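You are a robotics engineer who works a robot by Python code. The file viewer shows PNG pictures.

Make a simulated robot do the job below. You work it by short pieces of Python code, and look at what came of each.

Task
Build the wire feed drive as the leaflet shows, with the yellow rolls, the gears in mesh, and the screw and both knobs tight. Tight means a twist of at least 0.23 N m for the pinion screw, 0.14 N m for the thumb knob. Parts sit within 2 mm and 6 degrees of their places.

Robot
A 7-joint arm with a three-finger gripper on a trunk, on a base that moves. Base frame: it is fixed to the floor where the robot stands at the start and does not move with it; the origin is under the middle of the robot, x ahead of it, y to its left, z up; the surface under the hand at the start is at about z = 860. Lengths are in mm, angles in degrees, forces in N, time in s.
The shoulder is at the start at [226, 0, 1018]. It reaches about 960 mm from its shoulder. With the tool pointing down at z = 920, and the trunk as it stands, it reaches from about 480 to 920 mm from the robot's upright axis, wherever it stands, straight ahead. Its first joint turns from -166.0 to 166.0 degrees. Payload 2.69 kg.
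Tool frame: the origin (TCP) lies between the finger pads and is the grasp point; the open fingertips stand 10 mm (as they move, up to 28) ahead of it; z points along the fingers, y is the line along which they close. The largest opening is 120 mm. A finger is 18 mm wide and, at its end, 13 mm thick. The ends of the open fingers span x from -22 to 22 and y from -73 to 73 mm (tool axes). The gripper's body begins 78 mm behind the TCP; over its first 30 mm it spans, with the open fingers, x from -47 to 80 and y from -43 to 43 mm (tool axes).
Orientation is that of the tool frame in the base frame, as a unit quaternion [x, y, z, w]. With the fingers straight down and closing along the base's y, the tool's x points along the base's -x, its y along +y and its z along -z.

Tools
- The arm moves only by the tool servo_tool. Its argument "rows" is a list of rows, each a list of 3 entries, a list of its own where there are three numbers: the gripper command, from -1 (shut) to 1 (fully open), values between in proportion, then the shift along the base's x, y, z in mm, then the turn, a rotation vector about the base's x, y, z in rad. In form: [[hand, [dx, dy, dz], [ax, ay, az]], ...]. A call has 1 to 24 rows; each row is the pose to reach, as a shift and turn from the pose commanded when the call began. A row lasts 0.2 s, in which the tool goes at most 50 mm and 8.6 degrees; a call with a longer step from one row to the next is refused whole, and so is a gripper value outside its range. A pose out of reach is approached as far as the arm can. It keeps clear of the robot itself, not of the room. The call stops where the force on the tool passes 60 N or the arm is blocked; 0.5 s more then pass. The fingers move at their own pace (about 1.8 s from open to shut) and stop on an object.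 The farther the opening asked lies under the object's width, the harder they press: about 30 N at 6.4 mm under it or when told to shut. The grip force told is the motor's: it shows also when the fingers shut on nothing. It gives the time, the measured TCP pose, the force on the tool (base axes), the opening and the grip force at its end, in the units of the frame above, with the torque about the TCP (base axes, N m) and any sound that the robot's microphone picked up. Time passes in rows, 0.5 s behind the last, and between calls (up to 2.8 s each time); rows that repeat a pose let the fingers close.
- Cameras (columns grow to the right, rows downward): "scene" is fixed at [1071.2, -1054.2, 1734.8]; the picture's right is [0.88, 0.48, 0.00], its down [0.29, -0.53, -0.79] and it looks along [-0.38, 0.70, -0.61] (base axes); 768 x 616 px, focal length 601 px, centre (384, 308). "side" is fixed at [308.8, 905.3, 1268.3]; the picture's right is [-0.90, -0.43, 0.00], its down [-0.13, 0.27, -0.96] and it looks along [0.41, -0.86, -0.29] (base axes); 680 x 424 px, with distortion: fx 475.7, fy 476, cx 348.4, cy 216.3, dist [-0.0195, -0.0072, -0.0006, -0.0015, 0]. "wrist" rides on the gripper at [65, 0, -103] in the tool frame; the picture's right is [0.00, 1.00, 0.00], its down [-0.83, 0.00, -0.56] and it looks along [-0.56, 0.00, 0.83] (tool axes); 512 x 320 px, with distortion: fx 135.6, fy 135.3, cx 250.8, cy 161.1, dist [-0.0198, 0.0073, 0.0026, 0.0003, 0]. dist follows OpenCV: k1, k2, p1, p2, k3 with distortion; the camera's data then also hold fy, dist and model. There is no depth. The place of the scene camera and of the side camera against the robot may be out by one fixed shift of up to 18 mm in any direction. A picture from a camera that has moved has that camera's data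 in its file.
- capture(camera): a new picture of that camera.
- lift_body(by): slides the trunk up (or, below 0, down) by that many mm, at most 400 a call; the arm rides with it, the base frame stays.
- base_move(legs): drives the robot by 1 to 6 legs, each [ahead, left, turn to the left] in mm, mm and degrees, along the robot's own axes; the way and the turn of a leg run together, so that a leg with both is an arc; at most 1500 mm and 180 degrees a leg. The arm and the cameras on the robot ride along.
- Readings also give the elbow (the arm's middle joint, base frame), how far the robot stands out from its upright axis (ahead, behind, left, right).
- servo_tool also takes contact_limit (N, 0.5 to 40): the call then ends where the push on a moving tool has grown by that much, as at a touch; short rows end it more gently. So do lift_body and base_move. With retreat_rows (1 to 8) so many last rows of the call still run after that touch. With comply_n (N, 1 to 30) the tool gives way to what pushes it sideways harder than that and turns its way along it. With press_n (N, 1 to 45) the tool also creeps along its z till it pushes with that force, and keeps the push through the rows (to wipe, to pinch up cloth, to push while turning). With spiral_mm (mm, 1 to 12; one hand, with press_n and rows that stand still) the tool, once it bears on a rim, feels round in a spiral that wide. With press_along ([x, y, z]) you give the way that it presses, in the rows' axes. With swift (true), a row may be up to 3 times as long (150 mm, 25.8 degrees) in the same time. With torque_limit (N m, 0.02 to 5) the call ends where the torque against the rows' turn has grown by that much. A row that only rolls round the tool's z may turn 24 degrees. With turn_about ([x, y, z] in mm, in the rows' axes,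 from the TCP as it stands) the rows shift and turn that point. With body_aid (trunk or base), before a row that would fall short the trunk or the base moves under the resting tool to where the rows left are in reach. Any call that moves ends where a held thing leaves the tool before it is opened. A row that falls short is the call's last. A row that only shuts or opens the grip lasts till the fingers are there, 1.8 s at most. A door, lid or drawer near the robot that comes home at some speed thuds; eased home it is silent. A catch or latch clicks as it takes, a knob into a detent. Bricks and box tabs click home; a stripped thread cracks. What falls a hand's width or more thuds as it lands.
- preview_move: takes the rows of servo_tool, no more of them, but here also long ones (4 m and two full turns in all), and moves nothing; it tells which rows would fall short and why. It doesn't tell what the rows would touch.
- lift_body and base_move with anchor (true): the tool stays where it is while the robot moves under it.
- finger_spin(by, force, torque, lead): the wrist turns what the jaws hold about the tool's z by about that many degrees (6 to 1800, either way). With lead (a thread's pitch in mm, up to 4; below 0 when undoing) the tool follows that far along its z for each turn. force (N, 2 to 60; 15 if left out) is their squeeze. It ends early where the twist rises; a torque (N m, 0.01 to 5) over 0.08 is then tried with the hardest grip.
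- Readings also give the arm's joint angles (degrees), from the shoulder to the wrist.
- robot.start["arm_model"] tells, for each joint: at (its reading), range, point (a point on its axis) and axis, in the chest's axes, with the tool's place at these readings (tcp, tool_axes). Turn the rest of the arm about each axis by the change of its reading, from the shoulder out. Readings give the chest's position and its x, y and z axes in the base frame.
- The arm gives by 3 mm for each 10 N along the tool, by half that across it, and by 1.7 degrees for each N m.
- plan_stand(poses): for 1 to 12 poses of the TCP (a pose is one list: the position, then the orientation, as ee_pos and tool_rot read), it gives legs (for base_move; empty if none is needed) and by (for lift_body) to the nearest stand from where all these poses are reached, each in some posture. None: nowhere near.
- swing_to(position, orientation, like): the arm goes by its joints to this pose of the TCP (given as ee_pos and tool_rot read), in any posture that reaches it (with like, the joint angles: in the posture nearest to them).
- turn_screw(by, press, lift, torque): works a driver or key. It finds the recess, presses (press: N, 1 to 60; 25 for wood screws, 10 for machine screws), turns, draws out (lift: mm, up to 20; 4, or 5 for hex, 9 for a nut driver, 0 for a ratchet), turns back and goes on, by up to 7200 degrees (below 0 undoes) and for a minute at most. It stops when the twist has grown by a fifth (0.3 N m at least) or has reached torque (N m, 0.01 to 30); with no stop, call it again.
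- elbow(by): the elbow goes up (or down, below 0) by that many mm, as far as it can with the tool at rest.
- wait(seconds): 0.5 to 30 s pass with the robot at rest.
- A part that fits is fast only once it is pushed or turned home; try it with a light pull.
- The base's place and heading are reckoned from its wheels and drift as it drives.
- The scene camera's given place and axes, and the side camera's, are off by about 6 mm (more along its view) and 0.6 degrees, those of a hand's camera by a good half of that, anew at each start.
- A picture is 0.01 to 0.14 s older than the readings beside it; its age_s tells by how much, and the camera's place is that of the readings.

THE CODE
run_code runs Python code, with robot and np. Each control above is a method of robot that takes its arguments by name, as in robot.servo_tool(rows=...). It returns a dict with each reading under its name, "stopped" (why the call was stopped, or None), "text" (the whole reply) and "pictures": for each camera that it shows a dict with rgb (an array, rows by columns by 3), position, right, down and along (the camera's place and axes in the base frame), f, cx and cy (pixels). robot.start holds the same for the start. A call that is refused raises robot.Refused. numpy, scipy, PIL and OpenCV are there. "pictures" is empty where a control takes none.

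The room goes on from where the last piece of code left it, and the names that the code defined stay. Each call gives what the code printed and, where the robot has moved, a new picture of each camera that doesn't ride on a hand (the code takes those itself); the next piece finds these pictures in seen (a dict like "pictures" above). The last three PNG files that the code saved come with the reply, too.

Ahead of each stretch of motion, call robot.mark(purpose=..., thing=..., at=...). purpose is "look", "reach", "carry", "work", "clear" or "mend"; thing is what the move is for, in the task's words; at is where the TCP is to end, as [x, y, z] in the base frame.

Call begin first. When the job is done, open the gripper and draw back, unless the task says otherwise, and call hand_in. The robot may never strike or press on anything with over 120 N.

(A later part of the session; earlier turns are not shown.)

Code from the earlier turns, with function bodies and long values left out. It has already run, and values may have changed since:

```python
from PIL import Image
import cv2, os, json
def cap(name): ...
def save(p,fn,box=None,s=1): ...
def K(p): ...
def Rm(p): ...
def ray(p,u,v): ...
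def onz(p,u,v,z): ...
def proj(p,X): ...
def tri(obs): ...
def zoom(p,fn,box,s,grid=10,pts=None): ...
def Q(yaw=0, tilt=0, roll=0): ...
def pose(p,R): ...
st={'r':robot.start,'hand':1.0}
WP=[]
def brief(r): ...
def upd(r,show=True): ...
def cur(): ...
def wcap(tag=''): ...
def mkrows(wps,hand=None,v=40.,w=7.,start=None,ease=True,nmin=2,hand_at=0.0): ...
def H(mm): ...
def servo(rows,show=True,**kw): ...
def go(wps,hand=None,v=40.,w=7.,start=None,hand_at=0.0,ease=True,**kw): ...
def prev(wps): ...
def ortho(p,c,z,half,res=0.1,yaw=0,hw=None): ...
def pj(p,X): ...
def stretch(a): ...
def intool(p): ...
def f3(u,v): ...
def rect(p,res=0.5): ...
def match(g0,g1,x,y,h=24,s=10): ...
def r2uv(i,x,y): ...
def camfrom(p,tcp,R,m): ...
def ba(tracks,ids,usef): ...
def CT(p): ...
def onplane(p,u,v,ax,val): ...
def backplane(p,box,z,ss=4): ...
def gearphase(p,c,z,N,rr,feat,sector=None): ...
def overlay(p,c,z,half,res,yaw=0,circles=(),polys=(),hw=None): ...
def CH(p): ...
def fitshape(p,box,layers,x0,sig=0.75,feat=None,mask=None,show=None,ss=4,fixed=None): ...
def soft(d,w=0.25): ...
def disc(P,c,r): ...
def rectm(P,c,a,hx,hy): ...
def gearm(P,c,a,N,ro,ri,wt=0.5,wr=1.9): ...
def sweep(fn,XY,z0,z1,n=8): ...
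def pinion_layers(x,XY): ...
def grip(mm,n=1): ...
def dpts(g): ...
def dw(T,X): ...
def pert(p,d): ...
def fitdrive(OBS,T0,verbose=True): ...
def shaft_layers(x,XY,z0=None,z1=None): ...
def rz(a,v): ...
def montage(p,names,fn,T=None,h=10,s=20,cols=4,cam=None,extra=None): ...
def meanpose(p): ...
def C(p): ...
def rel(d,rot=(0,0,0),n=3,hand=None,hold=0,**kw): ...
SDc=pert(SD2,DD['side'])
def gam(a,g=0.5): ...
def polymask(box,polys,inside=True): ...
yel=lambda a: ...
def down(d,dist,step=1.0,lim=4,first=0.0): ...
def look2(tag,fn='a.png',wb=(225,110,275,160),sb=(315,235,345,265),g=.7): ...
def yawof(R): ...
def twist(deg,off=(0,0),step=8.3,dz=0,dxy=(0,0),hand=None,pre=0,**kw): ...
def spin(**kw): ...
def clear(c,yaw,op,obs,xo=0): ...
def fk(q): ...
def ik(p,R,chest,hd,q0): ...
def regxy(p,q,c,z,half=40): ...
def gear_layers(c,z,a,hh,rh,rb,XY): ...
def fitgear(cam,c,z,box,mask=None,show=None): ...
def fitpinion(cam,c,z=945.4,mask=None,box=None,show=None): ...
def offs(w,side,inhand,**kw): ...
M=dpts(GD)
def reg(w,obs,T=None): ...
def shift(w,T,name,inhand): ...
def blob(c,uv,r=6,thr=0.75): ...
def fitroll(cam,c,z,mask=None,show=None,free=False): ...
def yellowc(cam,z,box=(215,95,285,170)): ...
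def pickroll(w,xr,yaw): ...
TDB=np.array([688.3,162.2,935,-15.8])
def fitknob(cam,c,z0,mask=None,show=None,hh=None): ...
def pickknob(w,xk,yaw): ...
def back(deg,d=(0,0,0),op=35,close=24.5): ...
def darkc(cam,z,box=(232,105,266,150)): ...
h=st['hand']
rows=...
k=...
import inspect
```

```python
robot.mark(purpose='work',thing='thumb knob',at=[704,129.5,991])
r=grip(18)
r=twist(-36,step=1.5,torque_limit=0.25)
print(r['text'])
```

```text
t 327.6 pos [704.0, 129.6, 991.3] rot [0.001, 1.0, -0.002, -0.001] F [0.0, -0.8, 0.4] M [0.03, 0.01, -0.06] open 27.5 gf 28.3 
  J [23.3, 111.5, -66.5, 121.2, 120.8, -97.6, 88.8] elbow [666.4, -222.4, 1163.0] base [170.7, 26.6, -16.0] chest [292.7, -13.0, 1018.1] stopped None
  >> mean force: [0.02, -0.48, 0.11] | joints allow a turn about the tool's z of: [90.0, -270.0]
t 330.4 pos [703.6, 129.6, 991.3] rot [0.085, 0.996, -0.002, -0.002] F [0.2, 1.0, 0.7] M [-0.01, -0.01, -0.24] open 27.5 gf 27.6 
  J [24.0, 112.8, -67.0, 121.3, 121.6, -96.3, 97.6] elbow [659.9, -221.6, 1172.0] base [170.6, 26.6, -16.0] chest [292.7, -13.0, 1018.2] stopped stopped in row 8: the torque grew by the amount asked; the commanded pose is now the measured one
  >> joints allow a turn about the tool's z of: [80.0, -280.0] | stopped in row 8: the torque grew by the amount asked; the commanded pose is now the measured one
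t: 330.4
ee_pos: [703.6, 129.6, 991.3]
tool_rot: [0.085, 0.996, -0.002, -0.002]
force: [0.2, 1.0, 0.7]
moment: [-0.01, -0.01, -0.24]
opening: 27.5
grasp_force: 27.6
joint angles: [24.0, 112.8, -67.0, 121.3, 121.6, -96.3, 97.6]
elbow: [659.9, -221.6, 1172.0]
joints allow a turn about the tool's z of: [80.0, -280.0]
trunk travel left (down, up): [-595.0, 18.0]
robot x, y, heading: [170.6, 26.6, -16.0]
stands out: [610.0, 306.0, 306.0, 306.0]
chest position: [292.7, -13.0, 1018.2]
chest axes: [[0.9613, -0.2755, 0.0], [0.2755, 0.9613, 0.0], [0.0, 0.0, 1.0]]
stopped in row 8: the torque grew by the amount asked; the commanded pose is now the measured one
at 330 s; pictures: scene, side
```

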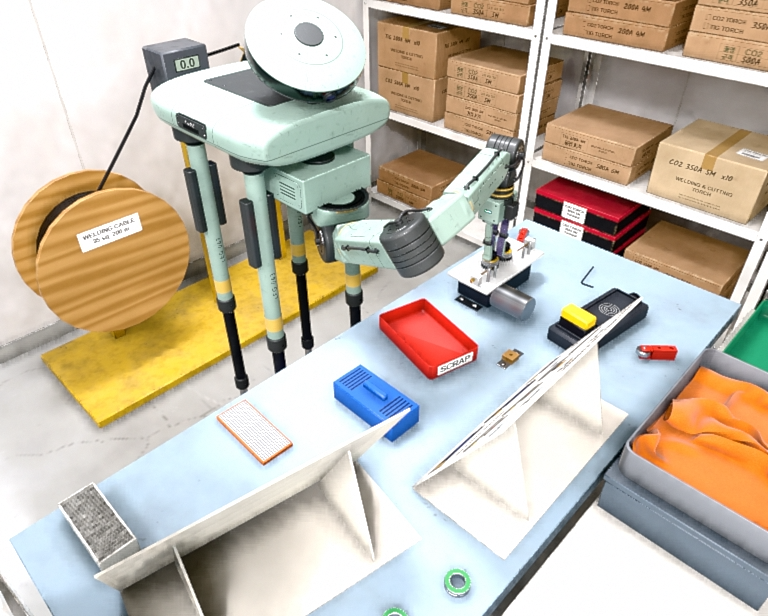

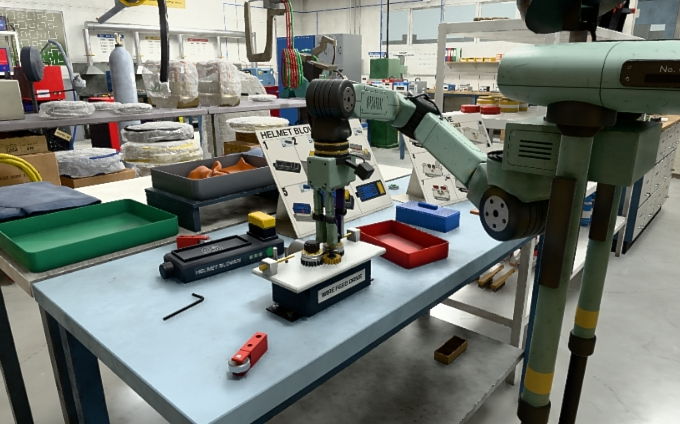

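```python
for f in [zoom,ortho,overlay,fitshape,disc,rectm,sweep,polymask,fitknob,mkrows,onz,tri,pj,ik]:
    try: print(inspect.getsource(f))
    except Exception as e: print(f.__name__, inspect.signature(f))
t=[]
for i,P in [(19,[703,395,880]),(58,[703,395,880]),(36,[1125,83,880])]:
    c=C(i);u,v=pj(c,np.array(P,float));print(i,WP[i]['tcp'],u,v)
    u=int(u);v=int(v)
    t.append(zoom(WP[i],None,(u-40,v-40,u+40,v+40),7)[:560,:560])
print([x.shape for x in t])
Image.fromarray(np.hstack(t)).save('a.png')
import os;print(os.listdir('.'))
```

```text
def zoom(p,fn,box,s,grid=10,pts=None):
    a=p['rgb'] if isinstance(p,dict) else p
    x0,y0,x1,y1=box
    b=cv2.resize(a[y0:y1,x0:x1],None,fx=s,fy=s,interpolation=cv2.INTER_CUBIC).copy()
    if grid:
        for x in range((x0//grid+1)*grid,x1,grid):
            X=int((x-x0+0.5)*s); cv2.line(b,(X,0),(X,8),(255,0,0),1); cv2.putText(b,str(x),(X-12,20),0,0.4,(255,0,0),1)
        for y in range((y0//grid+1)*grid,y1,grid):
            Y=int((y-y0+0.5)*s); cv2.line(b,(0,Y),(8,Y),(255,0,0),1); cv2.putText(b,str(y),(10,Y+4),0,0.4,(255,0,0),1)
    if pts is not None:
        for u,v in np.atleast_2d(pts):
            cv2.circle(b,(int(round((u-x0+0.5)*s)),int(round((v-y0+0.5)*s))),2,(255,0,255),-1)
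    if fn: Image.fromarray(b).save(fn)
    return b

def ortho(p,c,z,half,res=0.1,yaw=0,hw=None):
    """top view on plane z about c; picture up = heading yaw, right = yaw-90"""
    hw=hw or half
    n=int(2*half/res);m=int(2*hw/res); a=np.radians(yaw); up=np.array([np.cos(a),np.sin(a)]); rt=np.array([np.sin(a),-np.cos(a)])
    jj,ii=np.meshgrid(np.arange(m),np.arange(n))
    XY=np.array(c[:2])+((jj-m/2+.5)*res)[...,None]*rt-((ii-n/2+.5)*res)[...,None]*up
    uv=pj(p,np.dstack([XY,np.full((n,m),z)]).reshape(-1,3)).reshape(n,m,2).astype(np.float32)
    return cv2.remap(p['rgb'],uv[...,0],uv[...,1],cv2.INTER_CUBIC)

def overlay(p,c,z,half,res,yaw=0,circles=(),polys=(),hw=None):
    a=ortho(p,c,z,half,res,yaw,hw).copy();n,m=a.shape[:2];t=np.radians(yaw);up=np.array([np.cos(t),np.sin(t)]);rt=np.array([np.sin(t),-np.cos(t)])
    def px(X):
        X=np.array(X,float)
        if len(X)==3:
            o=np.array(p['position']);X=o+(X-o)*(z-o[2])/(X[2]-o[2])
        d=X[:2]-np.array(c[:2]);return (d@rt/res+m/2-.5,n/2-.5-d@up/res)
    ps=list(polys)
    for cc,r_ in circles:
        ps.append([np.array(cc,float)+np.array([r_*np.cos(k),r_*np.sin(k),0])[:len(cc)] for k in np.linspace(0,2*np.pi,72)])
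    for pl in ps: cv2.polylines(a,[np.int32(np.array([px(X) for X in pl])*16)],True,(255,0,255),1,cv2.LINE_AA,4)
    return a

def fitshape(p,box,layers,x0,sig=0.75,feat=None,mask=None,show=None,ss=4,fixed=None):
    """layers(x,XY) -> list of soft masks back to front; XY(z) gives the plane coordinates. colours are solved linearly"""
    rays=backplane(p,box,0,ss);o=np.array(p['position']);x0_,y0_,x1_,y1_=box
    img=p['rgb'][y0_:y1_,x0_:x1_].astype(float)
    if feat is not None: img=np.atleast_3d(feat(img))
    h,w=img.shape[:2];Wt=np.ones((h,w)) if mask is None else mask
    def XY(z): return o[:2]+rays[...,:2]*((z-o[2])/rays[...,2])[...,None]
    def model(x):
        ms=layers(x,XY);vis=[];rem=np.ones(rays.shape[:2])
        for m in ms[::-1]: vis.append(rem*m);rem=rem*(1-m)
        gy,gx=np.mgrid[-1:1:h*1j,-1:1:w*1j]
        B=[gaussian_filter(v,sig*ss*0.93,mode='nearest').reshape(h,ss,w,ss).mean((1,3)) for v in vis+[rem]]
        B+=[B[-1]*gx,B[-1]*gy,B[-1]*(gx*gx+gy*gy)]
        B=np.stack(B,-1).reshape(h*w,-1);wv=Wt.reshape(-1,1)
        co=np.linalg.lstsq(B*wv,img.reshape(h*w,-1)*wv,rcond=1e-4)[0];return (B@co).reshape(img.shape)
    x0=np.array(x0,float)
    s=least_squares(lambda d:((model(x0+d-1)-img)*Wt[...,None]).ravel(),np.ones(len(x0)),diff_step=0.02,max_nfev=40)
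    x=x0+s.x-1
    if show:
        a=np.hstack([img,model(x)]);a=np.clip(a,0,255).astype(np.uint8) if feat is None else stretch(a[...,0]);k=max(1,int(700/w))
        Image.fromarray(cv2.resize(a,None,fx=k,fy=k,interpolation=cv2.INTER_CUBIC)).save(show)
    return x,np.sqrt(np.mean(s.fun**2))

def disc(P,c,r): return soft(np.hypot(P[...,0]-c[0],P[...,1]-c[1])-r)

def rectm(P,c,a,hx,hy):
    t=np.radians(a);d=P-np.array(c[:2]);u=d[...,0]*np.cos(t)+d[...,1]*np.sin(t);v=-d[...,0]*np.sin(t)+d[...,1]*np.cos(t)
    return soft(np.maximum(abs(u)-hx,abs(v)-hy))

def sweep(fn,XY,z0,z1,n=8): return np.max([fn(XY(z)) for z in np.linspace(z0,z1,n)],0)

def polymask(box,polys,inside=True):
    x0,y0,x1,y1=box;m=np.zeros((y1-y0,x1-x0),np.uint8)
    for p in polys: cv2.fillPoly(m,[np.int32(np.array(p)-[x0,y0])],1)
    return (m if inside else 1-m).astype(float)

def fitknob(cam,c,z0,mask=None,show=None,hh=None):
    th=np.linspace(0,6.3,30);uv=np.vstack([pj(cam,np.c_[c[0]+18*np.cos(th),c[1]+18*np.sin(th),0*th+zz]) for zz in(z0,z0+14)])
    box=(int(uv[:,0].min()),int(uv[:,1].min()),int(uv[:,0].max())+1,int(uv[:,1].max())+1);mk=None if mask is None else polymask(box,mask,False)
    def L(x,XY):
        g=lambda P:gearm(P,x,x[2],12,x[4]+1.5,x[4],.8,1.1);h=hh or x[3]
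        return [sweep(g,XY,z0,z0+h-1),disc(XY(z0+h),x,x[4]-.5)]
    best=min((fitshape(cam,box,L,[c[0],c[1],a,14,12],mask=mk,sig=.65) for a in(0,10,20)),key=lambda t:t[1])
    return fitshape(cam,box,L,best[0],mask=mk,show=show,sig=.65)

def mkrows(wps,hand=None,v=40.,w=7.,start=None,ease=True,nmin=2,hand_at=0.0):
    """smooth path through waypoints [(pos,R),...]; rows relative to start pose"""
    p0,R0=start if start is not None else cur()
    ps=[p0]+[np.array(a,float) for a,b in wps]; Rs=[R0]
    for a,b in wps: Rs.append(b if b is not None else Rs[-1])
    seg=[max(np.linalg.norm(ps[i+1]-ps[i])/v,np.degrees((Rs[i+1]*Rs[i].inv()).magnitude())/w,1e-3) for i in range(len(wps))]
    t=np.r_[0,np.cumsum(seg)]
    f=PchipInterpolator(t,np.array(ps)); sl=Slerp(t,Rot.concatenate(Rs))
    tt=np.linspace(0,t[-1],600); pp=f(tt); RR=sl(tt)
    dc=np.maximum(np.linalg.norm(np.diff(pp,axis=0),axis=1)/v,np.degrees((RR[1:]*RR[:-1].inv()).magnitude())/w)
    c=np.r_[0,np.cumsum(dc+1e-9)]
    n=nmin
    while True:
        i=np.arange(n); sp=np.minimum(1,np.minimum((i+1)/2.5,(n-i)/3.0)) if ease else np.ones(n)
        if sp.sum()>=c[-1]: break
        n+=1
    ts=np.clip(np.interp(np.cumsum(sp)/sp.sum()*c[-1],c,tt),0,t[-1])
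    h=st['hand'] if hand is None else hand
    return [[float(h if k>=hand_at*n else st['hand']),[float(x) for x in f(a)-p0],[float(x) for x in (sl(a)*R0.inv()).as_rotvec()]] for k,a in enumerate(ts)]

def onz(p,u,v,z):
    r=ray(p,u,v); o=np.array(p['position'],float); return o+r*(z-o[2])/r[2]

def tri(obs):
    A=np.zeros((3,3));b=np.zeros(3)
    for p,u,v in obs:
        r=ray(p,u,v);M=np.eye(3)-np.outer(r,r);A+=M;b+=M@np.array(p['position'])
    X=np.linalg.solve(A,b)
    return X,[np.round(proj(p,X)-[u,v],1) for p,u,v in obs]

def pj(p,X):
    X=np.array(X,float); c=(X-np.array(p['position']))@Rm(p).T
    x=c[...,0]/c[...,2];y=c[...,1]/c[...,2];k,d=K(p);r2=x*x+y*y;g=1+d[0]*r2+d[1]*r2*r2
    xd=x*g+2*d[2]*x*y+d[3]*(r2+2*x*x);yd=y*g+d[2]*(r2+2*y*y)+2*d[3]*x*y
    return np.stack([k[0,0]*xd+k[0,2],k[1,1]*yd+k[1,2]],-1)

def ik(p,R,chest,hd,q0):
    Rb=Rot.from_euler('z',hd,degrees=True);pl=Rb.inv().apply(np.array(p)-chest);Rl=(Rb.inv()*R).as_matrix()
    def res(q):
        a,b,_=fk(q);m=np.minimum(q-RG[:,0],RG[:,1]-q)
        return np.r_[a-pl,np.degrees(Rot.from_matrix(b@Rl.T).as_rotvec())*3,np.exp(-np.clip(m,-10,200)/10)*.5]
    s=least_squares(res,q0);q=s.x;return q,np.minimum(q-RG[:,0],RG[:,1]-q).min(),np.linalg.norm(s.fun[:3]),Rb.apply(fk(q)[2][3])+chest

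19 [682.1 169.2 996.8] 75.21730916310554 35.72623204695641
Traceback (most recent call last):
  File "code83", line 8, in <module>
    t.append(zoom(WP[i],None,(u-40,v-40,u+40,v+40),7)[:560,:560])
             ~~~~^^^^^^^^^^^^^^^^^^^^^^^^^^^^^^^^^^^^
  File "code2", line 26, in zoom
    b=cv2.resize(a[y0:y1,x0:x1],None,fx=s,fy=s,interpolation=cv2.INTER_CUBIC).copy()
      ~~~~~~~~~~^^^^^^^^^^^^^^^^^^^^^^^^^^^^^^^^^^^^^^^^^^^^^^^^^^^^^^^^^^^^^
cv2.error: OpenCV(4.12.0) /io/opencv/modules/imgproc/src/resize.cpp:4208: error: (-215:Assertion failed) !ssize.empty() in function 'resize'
at 330 s; pictures: none, as the robot has not moved
```

```python
t=[]
for i,P in [(19,[703,395,880]),(58,[703,395,880]),(36,[1125,83,880])]:
    c=C(i);u,v=pj(c,np.array(P,float));print(i,WP[i]['tcp'],u,v)
    u=max(30,int(u));v=max(30,int(v))
    t.append(zoom(WP[i],None,(u-30,v-30,u+30,v+30),9)[:540,:540])
print([x.shape for x in t])
t2=[zoom(seen['side'],None,(218,325,278,385),9),zoom(seen['scene'],None,(628,322,688,382),9),zoom(seen['side'],None,(250,235,310,295),9)]
Image.fromarray(np.vstack([np.hstack(t),np.hstack(t2)])).save('a.png')
import os;print(os.getcwd(),os.listdir('.'))
print([(i,w['tag'],w['tcp'].round().tolist(),round(yawof(w['R']))) for i,w in enumerate(WP)])
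```

```text
19 [682.1 169.2 996.8] 75.21730916310554 35.72623204695641
58 [613.6 192.1 934.8] 40.752982565204945 105.92823900597197
36 [1069.2  -29.9  934.5] 338.49520427767123 159.15766574833168
[(540, 540, 3), (540, 540, 3), (540, 540, 3)]
/workdir/runs/start0 ['now.json', '.link', '.new', 'a.png', '.mark', 'c.png', '.shown', 'printed.txt', 'pics', 'b.png']
[(0, 'start', [604.0, 205.0, 1000.0], 0), (1, 'standA', [808.0, 44.0, 1000.0], 344), (2, 'leaf1', [624.0, -578.0, 1055.0], 333), (3, 'leaf2', [535.0, -744.0, 1040.0], 333), (4, 'pinion pre', [430.0, -712.0, 935.0], 312), (5, 'pinion down', [436.0, -704.0, 890.0], 311), (6, 'pinion held', [436.0, -704.0, 890.0], 311), (7, 'over shaft', [698.0, 161.0, 1011.0], 74), (8, 'pinion 4 over', [692.0, 168.0, 976.0], 74), (9, 'pinion 1 over', [689.0, 171.0, 975.0], 75), (10, 'pinion pressed', [688.0, 168.0, 966.0], 74), (11, 'pinion done', [686.0, 168.0, 1008.0], 75), (12, 'screw pre', [836.0, -80.0, 932.0], 74), (13, 'screw low', [839.0, -80.0, 911.0], 74), (14, 'screw touch', [838.0, -80.0, 903.0], 74), (15, 'screw grip', [839.0, -81.0, 903.0], 74), (16, 'screw offset', [841.0, -74.0, 904.0], 74), (17, 'screw held', [841.0, -74.0, 904.0], 74), (18, 'screw lifted', [840.0, -74.0, 928.0], 74), (19, 'screw over', [682.0, 169.0, 997.0], 200), (20, 'screw 2 over', [681.0, 166.0, 987.0], 200), (21, 'screw in', [681.0, 166.0, 977.0], 200), (22, 'screw stroke1', [692.0, 173.0, 977.0], 40), (23, 'screw centred', [686.0, 169.0, 977.0], 125), (24, 'screw spin1', [685.0, 166.0, 978.0], 305), (25, 'screw spin2', [687.0, 168.0, 975.0], 83), (26, 'to gearA 1', [1007.0, 166.0, 1016.0], 15), (27, 'to gearA 2', [1010.0, 169.0, 1017.0], 15), (28, 'gearA pre', [1126.0, 169.0, 933.0], 30), (29, 'gearA down', [1132.0, 167.0, 902.0], 40), (30, 'gearA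 held', [1131.0, 168.0, 899.0], 40), (31, 'gearA over', [717.0, 186.0, 1022.0], 33), (32, 'gearA 2 over', [722.0, 193.0, 1008.0], 32), (33, 'gearA on', [721.0, 192.0, 990.0], 32), (34, 'gearA on2', [721.0, 191.0, 975.0], 32), (35, 'gearA done', [720.0, 192.0, 1011.0], 32), (36, 'gearB pre', [1069.0, -30.0, 934.0], 350), (37, 'gearB down', [1066.0, -28.0, 901.0], 348), (38, 'gearB held', [1065.0, -29.0, 899.0], 348), (39, 'gearB over', [704.0, 136.0, 1021.0], 113), (40, 'gearB 2 over', [704.0, 135.0, 1006.0], 113), (41, 'gearB on', [704.0, 136.0, 974.0], 113), (42, 'gearB done', [705.0, 136.0, 1009.0], 113), (43, 'roll2 pre', [1141.0, 321.0, 929.0], 38), (44, 'roll down', [1143.0, 319.0, 891.0], 38), (45, 'roll held', [1143.0, 318.0, 891.0], 38), (46, 'roll2 over', [720.0, 188.0, 1003.0], 37), (47, 'roll2 2 over', [720.0, 191.0, 991.0], 37), (48, 'roll2 on', [720.0, 188.0, 976.0], 37), (49, 'roll2 done', [719.0, 189.0, 1020.0], 37), (50, 'standA2', [604.0, -217.0, 1019.0], 37), (51, 'roll1 pre', [436.0, -610.0, 930.0], 25), (52, 'roll down', [433.0, -613.0, 892.0], 25), (53, 'roll held', [432.0, -614.0, 890.0], 25), (54, 'roll1 over', [701.0, 135.0, 1005.0], 110), (55, 'roll1 2 over', [703.0, 131.0, 990.0], 110), (56, 'roll1 on', [703.0, 129.0, 975.0], 110), (57, 'roll1 done', [704.0, 131.0, 1009.0], 110), (58, 'knob2 pre', [614.0, 192.0, 935.0], 164), (59, 'knob down', [614.0, 194.0, 893.0], 166), (60, 'knob2 held', [614.0, 194.0, 892.0], 166), (61, 'knob2 over', [717.0, 182.0, 1009.0], 240), (62, 'knob2 2 over', [720.0, 183.0, 1000.0], 240), (63, 'knob2 on', [717.0, 184.0, 994.0], 240), (64, 'knob2 s1', [718.0, 184.0, 993.0], 310), (65, 'knob2 s2', [718.0, 184.0, 992.0], 310), (66, 'knob2 s5', [719.0, 183.0, 992.0], 16), (67, 'knob2 done', [719.0, 183.0, 1016.0], 10), (68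, 'knob1 pre', [488.0, -433.0, 936.0], 61), (69, 'knob1 down', [488.0, -435.0, 890.0], 63), (70, 'knob1 held', [488.0, -434.0, 893.0], 63), (71, 'knob1 over', [700.0, 131.0, 1009.0], 236), (72, 'knob1 2 over', [703.0, 130.0, 1000.0], 236), (73, 'knob1 on', [702.0, 130.0, 998.0], 236), (74, 'knob1 on2', [703.0, 130.0, 995.0], 236), (75, 'knob1 s1', [703.0, 130.0, 994.0], 304), (76, 'knob1 s5', [704.0, 130.0, 991.0], 360)]
at 330 s; pictures: a.png
```

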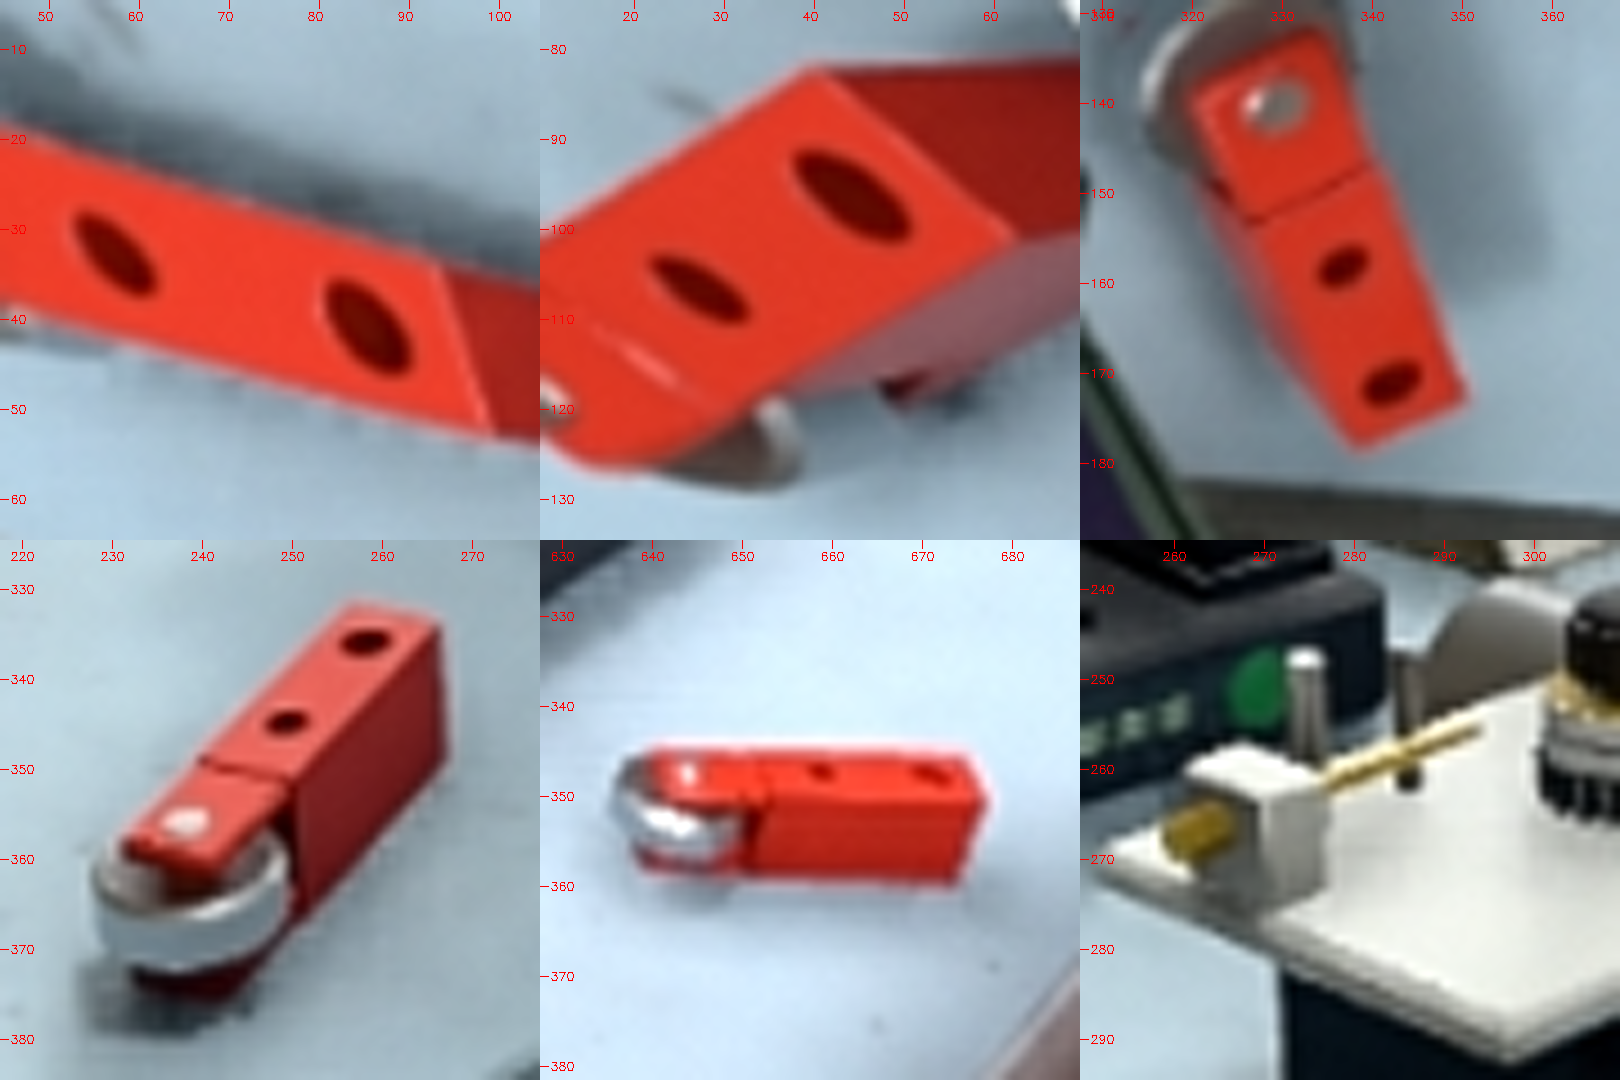

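```python
Image.fromarray(np.vstack([cv2.resize(WP[i]['rgb'],None,fx=3,fy=3,interpolation=cv2.INTER_CUBIC) for i in (2,3)])).save('a.png')
c=C(36)
for z in (886,888,890):
    P=np.array([onz(c,*uv,z) for uv in [(342.1,171.1),(336.7,158.0),(329.3,139.8),(338.7,178.6),(350.6,172.7),(326.7,153.2),(340,146.4),(319.7,139),(334,131.5)]])
    ax=(P[1]-P[0])[:2];d=np.linalg.norm(ax);a=np.degrees(np.arctan2(*(P[2]-P[0])[1::-1]))
    print(z,d,a,P[0],np.array([rz(-a,(p-P[0])[:2]) for p in P]).round(1).tolist())
for i,uv in[(58,[(44.2,96.4),(27.2,106.6)]),(19,[(85.4,41.0),(57.4,32.7)])]:
    for z in (886,888,890): print(i,z,[onz(C(i),*q,z).round(1) for q in uv])
print([onz(SDc,*q,888).round(1) for q in [(258,335.9),(249.4,344.8),(237.8,355.8)]])
```

```text
886 26.22459417868018 -154.65280518898902 [1141.81   87.69  886.  ] [[-0.0, 0.0], [26.2, 0.1], [57.4, -0.0], [-11.3, 7.7], [-9.8, -9.1], [40.8, 8.5], [41.1, -8.1], [65.0, 9.1], [64.8, -7.7]]
888 25.86728796823036 -154.652805188989 [1139.98   86.25  888.  ] [[-0.0, 0.0], [25.9, 0.1], [56.7, 0.0], [-11.1, 7.6], [-9.7, -9.0], [40.3, 8.4], [40.5, -8.0], [64.1, 8.9], [63.9, -7.6]]
890 25.50998175778056 -154.65280518898902 [1138.15   84.82  890.  ] [[-0.0, 0.0], [25.5, 0.1], [55.9, 0.0], [-11.0, 7.5], [-9.5, -8.8], [39.7, 8.2], [40.0, -7.9], [63.2, 8.8], [63.0, -7.5]]
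58 886 [array([707.4, 373.5, 886. ]), array([704.5, 399.2, 886. ])]
58 888 [array([706.9, 370.8, 888. ]), array([704.1, 396.1, 888. ])]
58 890 [array([706.4, 368.1, 890. ]), array([703.6, 393.1, 890. ])]
19 886 [array([702.8, 380.2, 886. ]), array([699.9, 406.1, 886. ])]
19 888 [array([703.2, 378.4, 888. ]), array([700.3, 404.1, 888. ])]
19 890 [array([703.6, 376.6, 890. ]), array([700.7, 402. , 890. ])]
[array([704.6, 382.1, 888. ]), array([701.6, 407.9, 888. ]), array([699.4, 438.3, 888. ])]
at 330 s; pictures: a.png
```

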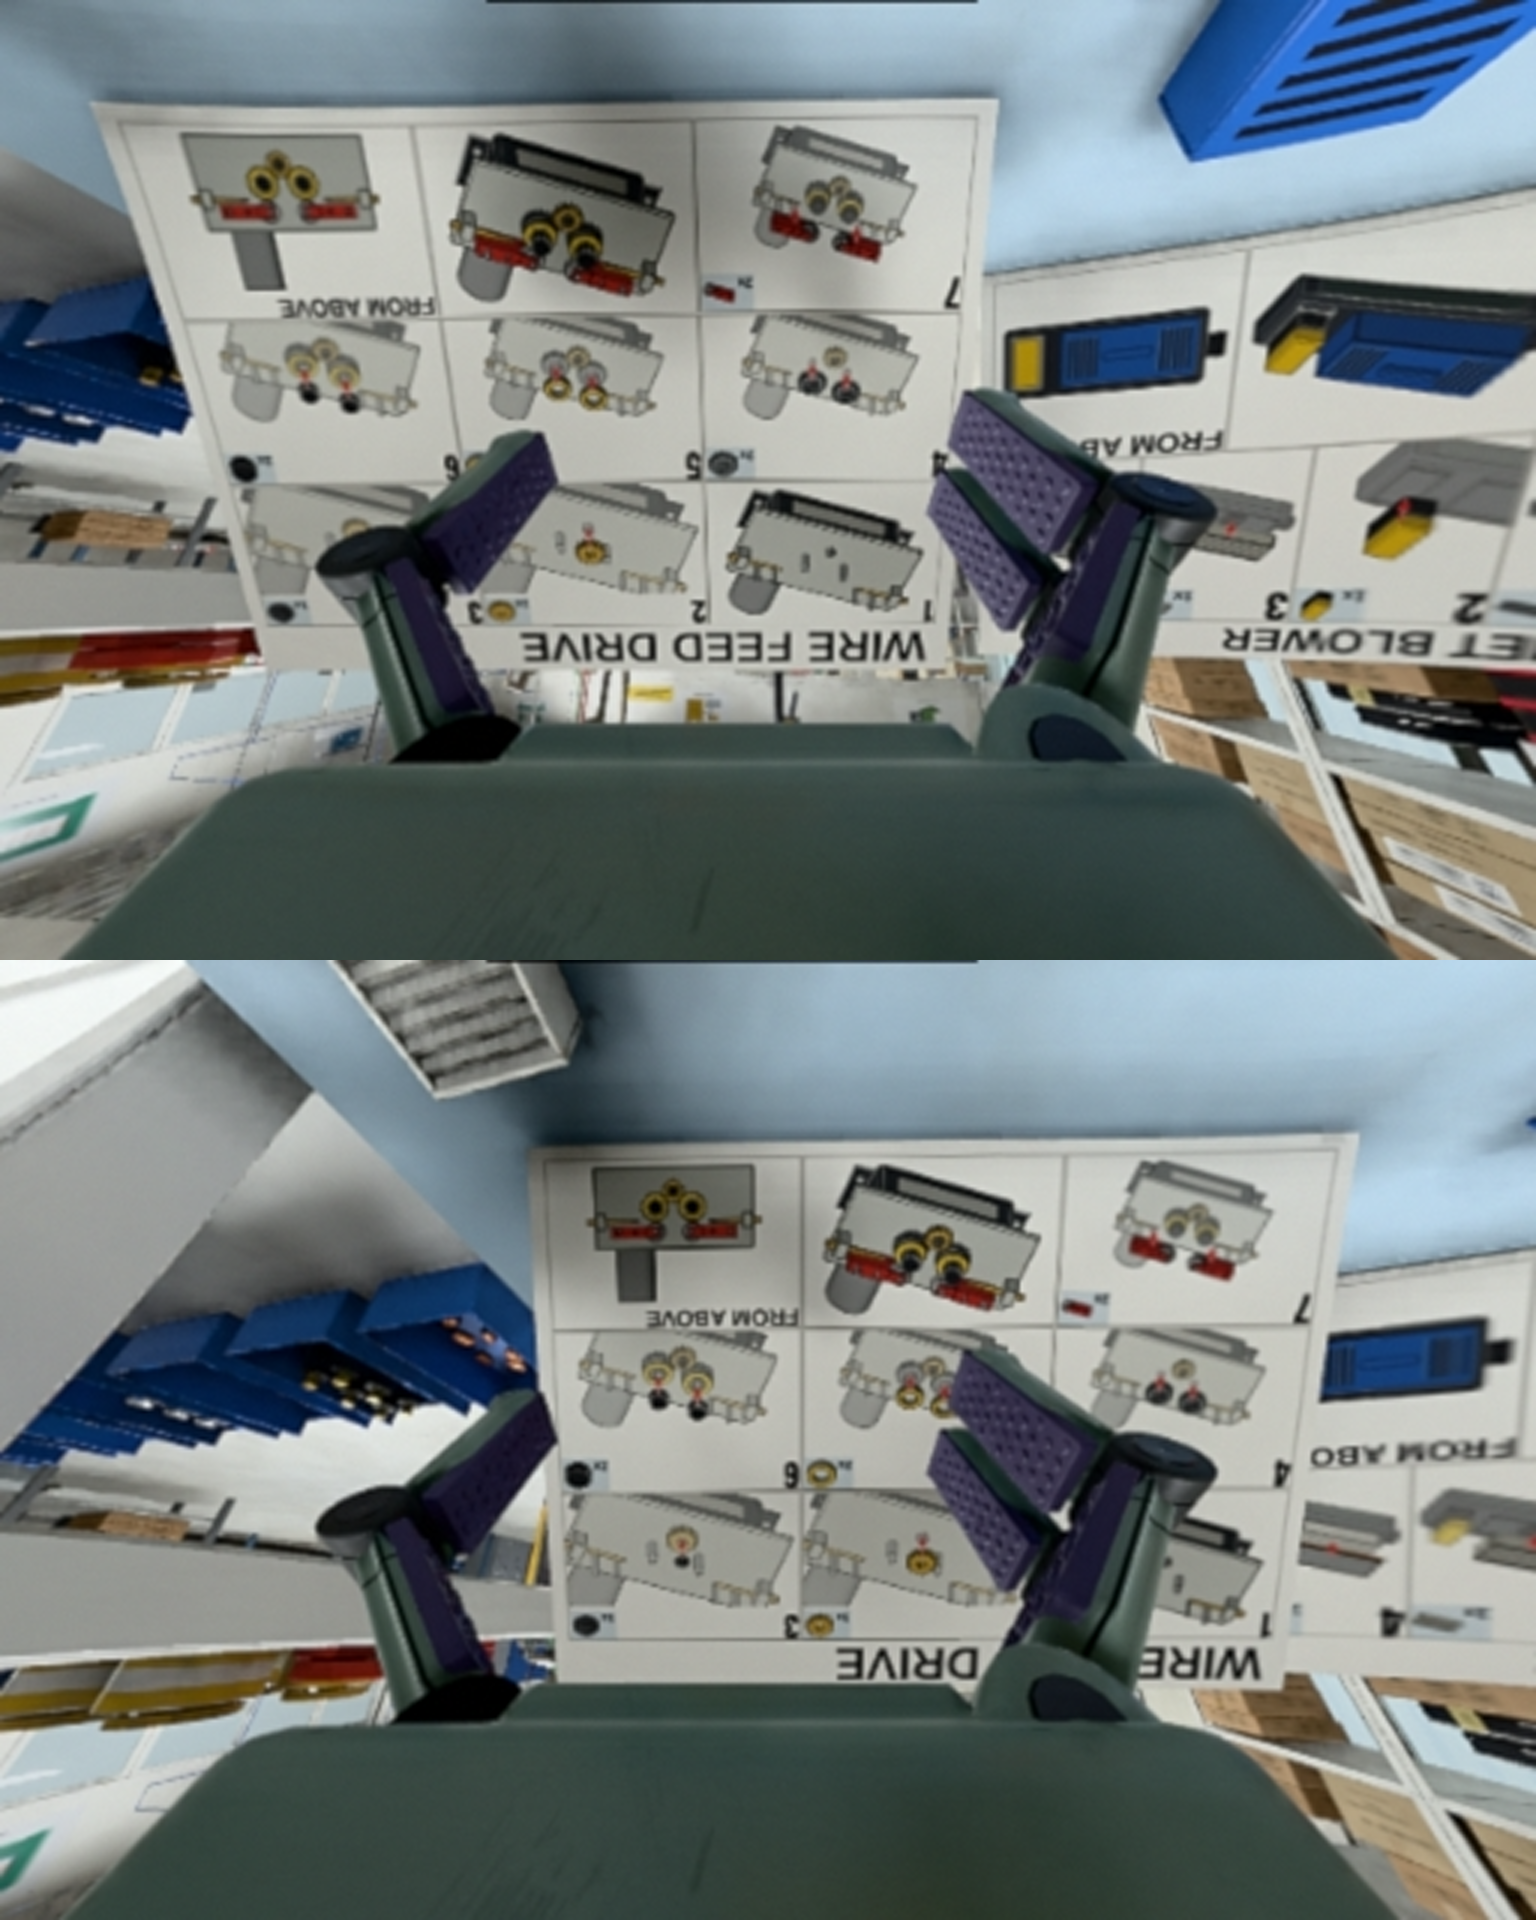

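```python
robot.mark(purpose='clear',thing='thumb knob',at=[703.6,129.6,1020])
r=grip(33)
p,R=cur()
r=go([([p[0],p[1],1021],R)],start=cur(),v=20)
w=wcap('knob1 done')
robot.mark(purpose='reach',thing='pressure arm (red)',at=[705.5,383,932])
r=go([([705,230,1030],Q(35)),([705.5,345,1015],Q(80)),([705.5,383,965],Q(96)),([705.5,383,932],Q(96))],hand=H(36),w=7.5)
w=wcap('arm2 pre')
Image.fromarray(np.vstack([cv2.resize(WP[i]['rgb'],None,fx=2.5,fy=2.5,interpolation=cv2.INTER_CUBIC) for i in (-2,-1)])).save('a.png')
zoom(w,'b.png',(220,95,285,190),12);
```

```text
t 330.9 pos [703.6, 129.6, 991.3] rot [0.082, 0.997, -0.001, -0.002] F [0.3, 0.8, 0.5] M [-0.03, -0.02, -0.04] open 33.2 gf 0.1 
  J [23.9, 112.7, -67.0, 121.3, 121.5, -96.3, 97.2] elbow [661.6, -227.0, 1168.2] base [170.6, 26.6, -16.0] chest [292.7, -13.0, 1018.2] stopped None
  >> mean force: [-0.04, 0.18, 0.02] | joints allow a turn about the tool's z of: [80.0, -280.0]
t 332.0 pos [702.9, 128.5, 1021.1] rot [0.081, 0.997, -0.001, -0.001] F [-0.1, -0.2, -0.2] M [-0.02, 0.02, 0.03] open 33.2 gf 0.0 
  J [23.7, 114.2, -63.8, 118.3, 124.2, -99.3, 96.4] elbow [656.2, -224.1, 1176.5] base [170.7, 26.6, -16.0] chest [292.7, -13.0, 1018.2] stopped None
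  >> joints allow a turn about the tool's z of: [80.0, -270.0]
wrist pic 77 knob1 done [ 702.9  128.5 1021.1]
t 335.8 pos [705.0, 382.2, 930.4] rot [0.745, -0.668, 0.0, -0.002] F [0.0, 0.2, 0.7] M [0.0, -0.01, 0.02] open 36.1 gf 0.0 
  J [-21.1, 102.9, -80.4, 93.1, 103.3, -98.5, 4.1] elbow [736.4, 26.7, 1103.9] base [170.7, 26.6, -16.0] chest [293.1, -12.2, 1019.4] stopped None
  >> joints allow a turn about the tool's z of: [170.0, -170.0]
wrist pic 78 arm2 pre [705.  382.2 930.4]
at 336 s; pictures: scene, side, a.png, b.png
```

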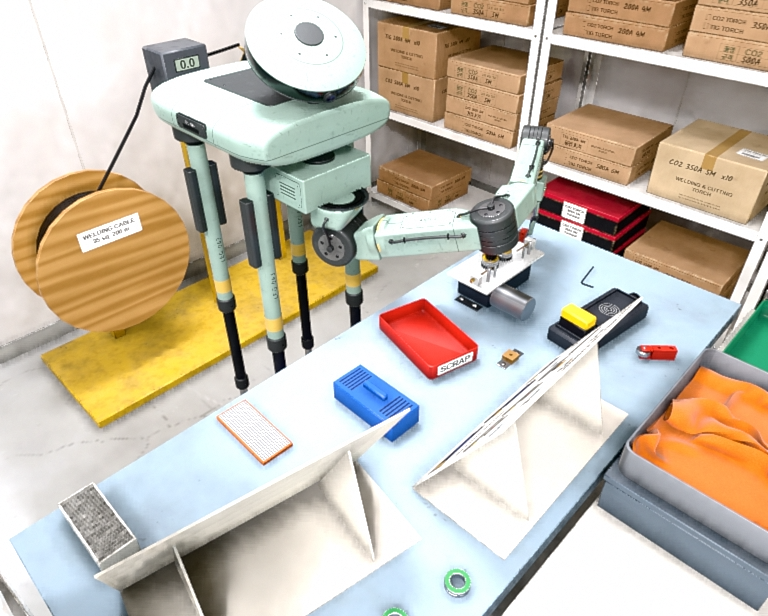

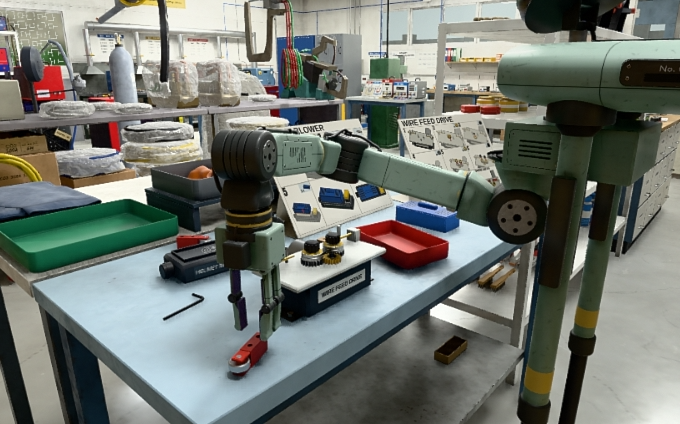

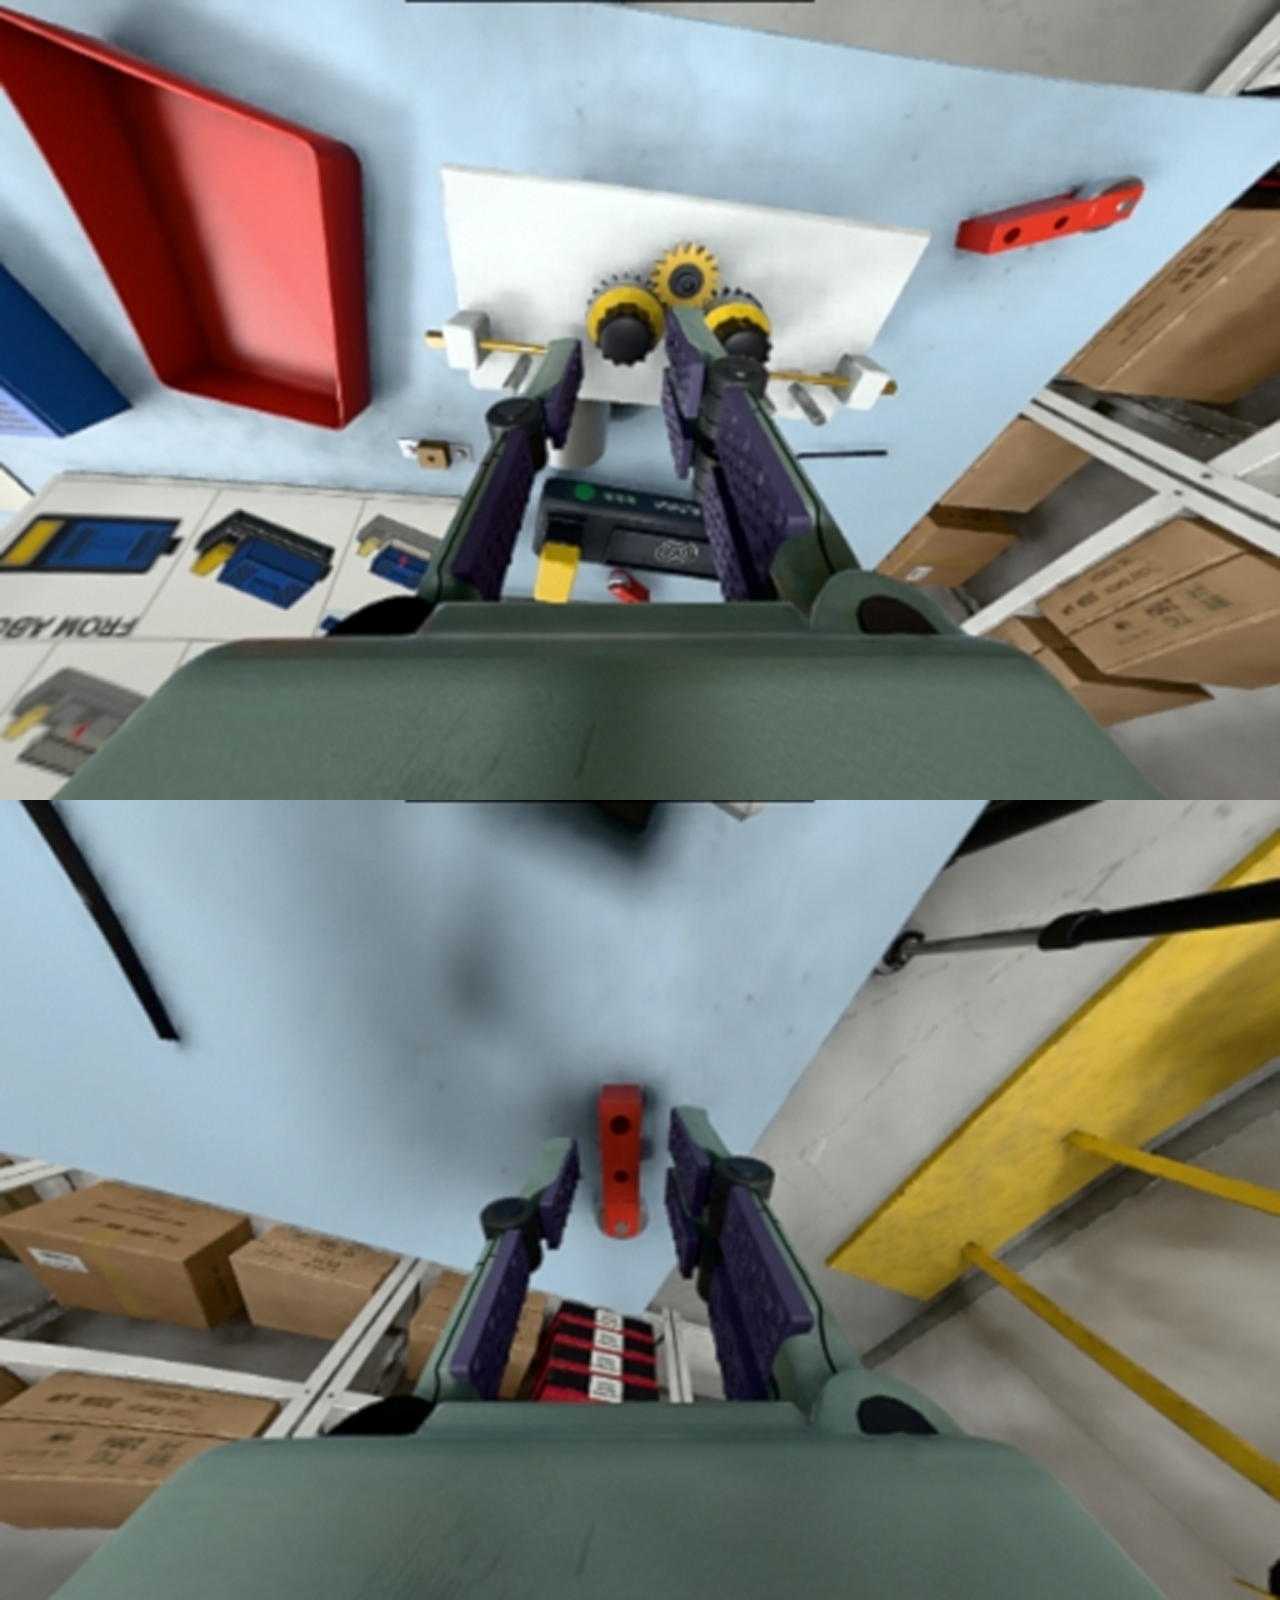

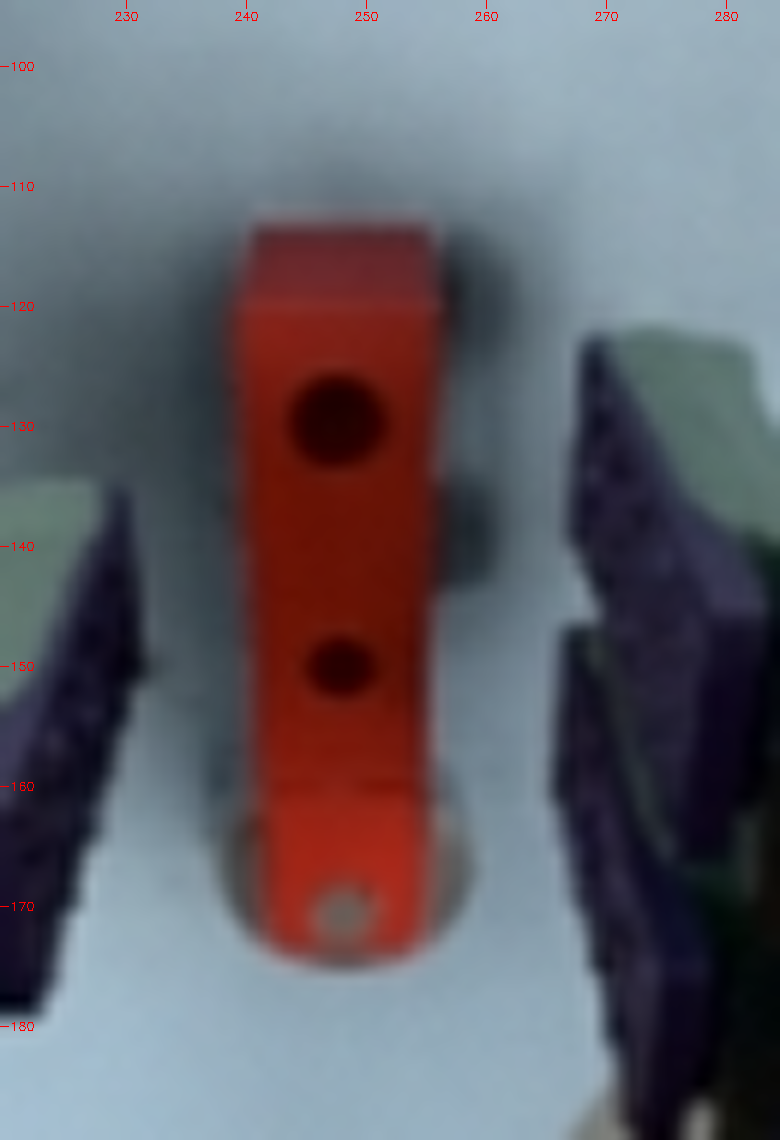

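```python
w=WP[78];c=CH(w);zt=meanpose(w)[0][2];print(meanpose(w)[0])
def holes(c,ztop,uvs,show=None):
    out=[]
    for k,(uv,r0) in enumerate(zip(uvs,(4.3,3.3))):
        P=onz(c,*uv,ztop);hb=int(np.ceil(np.linalg.norm(pj(c,P+[0,r0,0])-uv)+1.5));u,v=int(round(uv[0])),int(round(uv[1]))
        x,e=fitshape(c,(u-hb,v-hb,u+hb+1,v+hb+1),lambda x,XY:[disc(XY(ztop),x,x[2])],[P[0],P[1],r0],sig=.65)
        out.append(np.r_[x,e])
    out=np.array(out);d=out[1,:2]-out[0,:2]
    print('z',round(ztop,1),out.round(2).tolist(),'spacing',np.linalg.norm(d).round(2),'ang',np.degrees(np.arctan2(d[1],d[0])).round(2));return out
for z in (885,887,889):
    holes(c,z-zt,[(247.7,129.4),(247.9,150)])
    print('  axle',onz(c,248.2,170.6,z-zt),'end top',onz(c,239,119.8,z-zt),onz(c,256.3,119.8,z-zt))
print('end bottom',onz(c,240.5,113.1,860-zt),onz(c,255.3,113.1,860-zt))
zoom(WP[77],'a.png',(375,60,470,110),14)
print(tri([(C(78),247.7,129.4),(C(58),44.2,96.4)]),tri([(C(78),247.9,150),(C(58),27.2,106.6)]))
montage(WP[77],['p2R_t','p2L_t','p1L_t','S_t'],'b.png',T=TDB)
```

```text
[704.86 382.4  930.81]
z -45.8 [[-7.74, -1.36, 4.42, 2.88], [18.22, -1.17, 3.44, 3.0]] spacing 25.95 ang 0.42
  axle [ 49.57  -1.24 -45.81] end top [-18.73 -10.38 -45.81] [-18.73   7.99 -45.81]
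z -43.8 [[-8.49, -1.32, 4.36, 2.88], [17.1, -1.13, 3.39, 3.0]] spacing 25.59 ang 0.43
  axle [ 48.01  -1.2  -43.81] end top [-19.34 -10.21 -43.81] [-19.33   7.9  -43.81]
z -41.8 [[-9.25, -1.28, 4.3, 2.88], [15.98, -1.09, 3.34, 3.0]] spacing 25.23 ang 0.42
  axle [ 46.46  -1.16 -41.81] end top [-19.94 -10.04 -41.81] [-19.94   7.82 -41.81]
end bottom [-19.39 -10.3  -70.81] [-19.39   7.67 -70.81]
(array([707.36, 374.54, 885.29]), [array([-0.1, -0.1]), array([0.1, 0.2])]) (array([704.53, 400.48, 885.22]), [array([-0.1, -0.1]), array([0.1, 0.2])])
at 336 s; pictures: a.png, b.png
```

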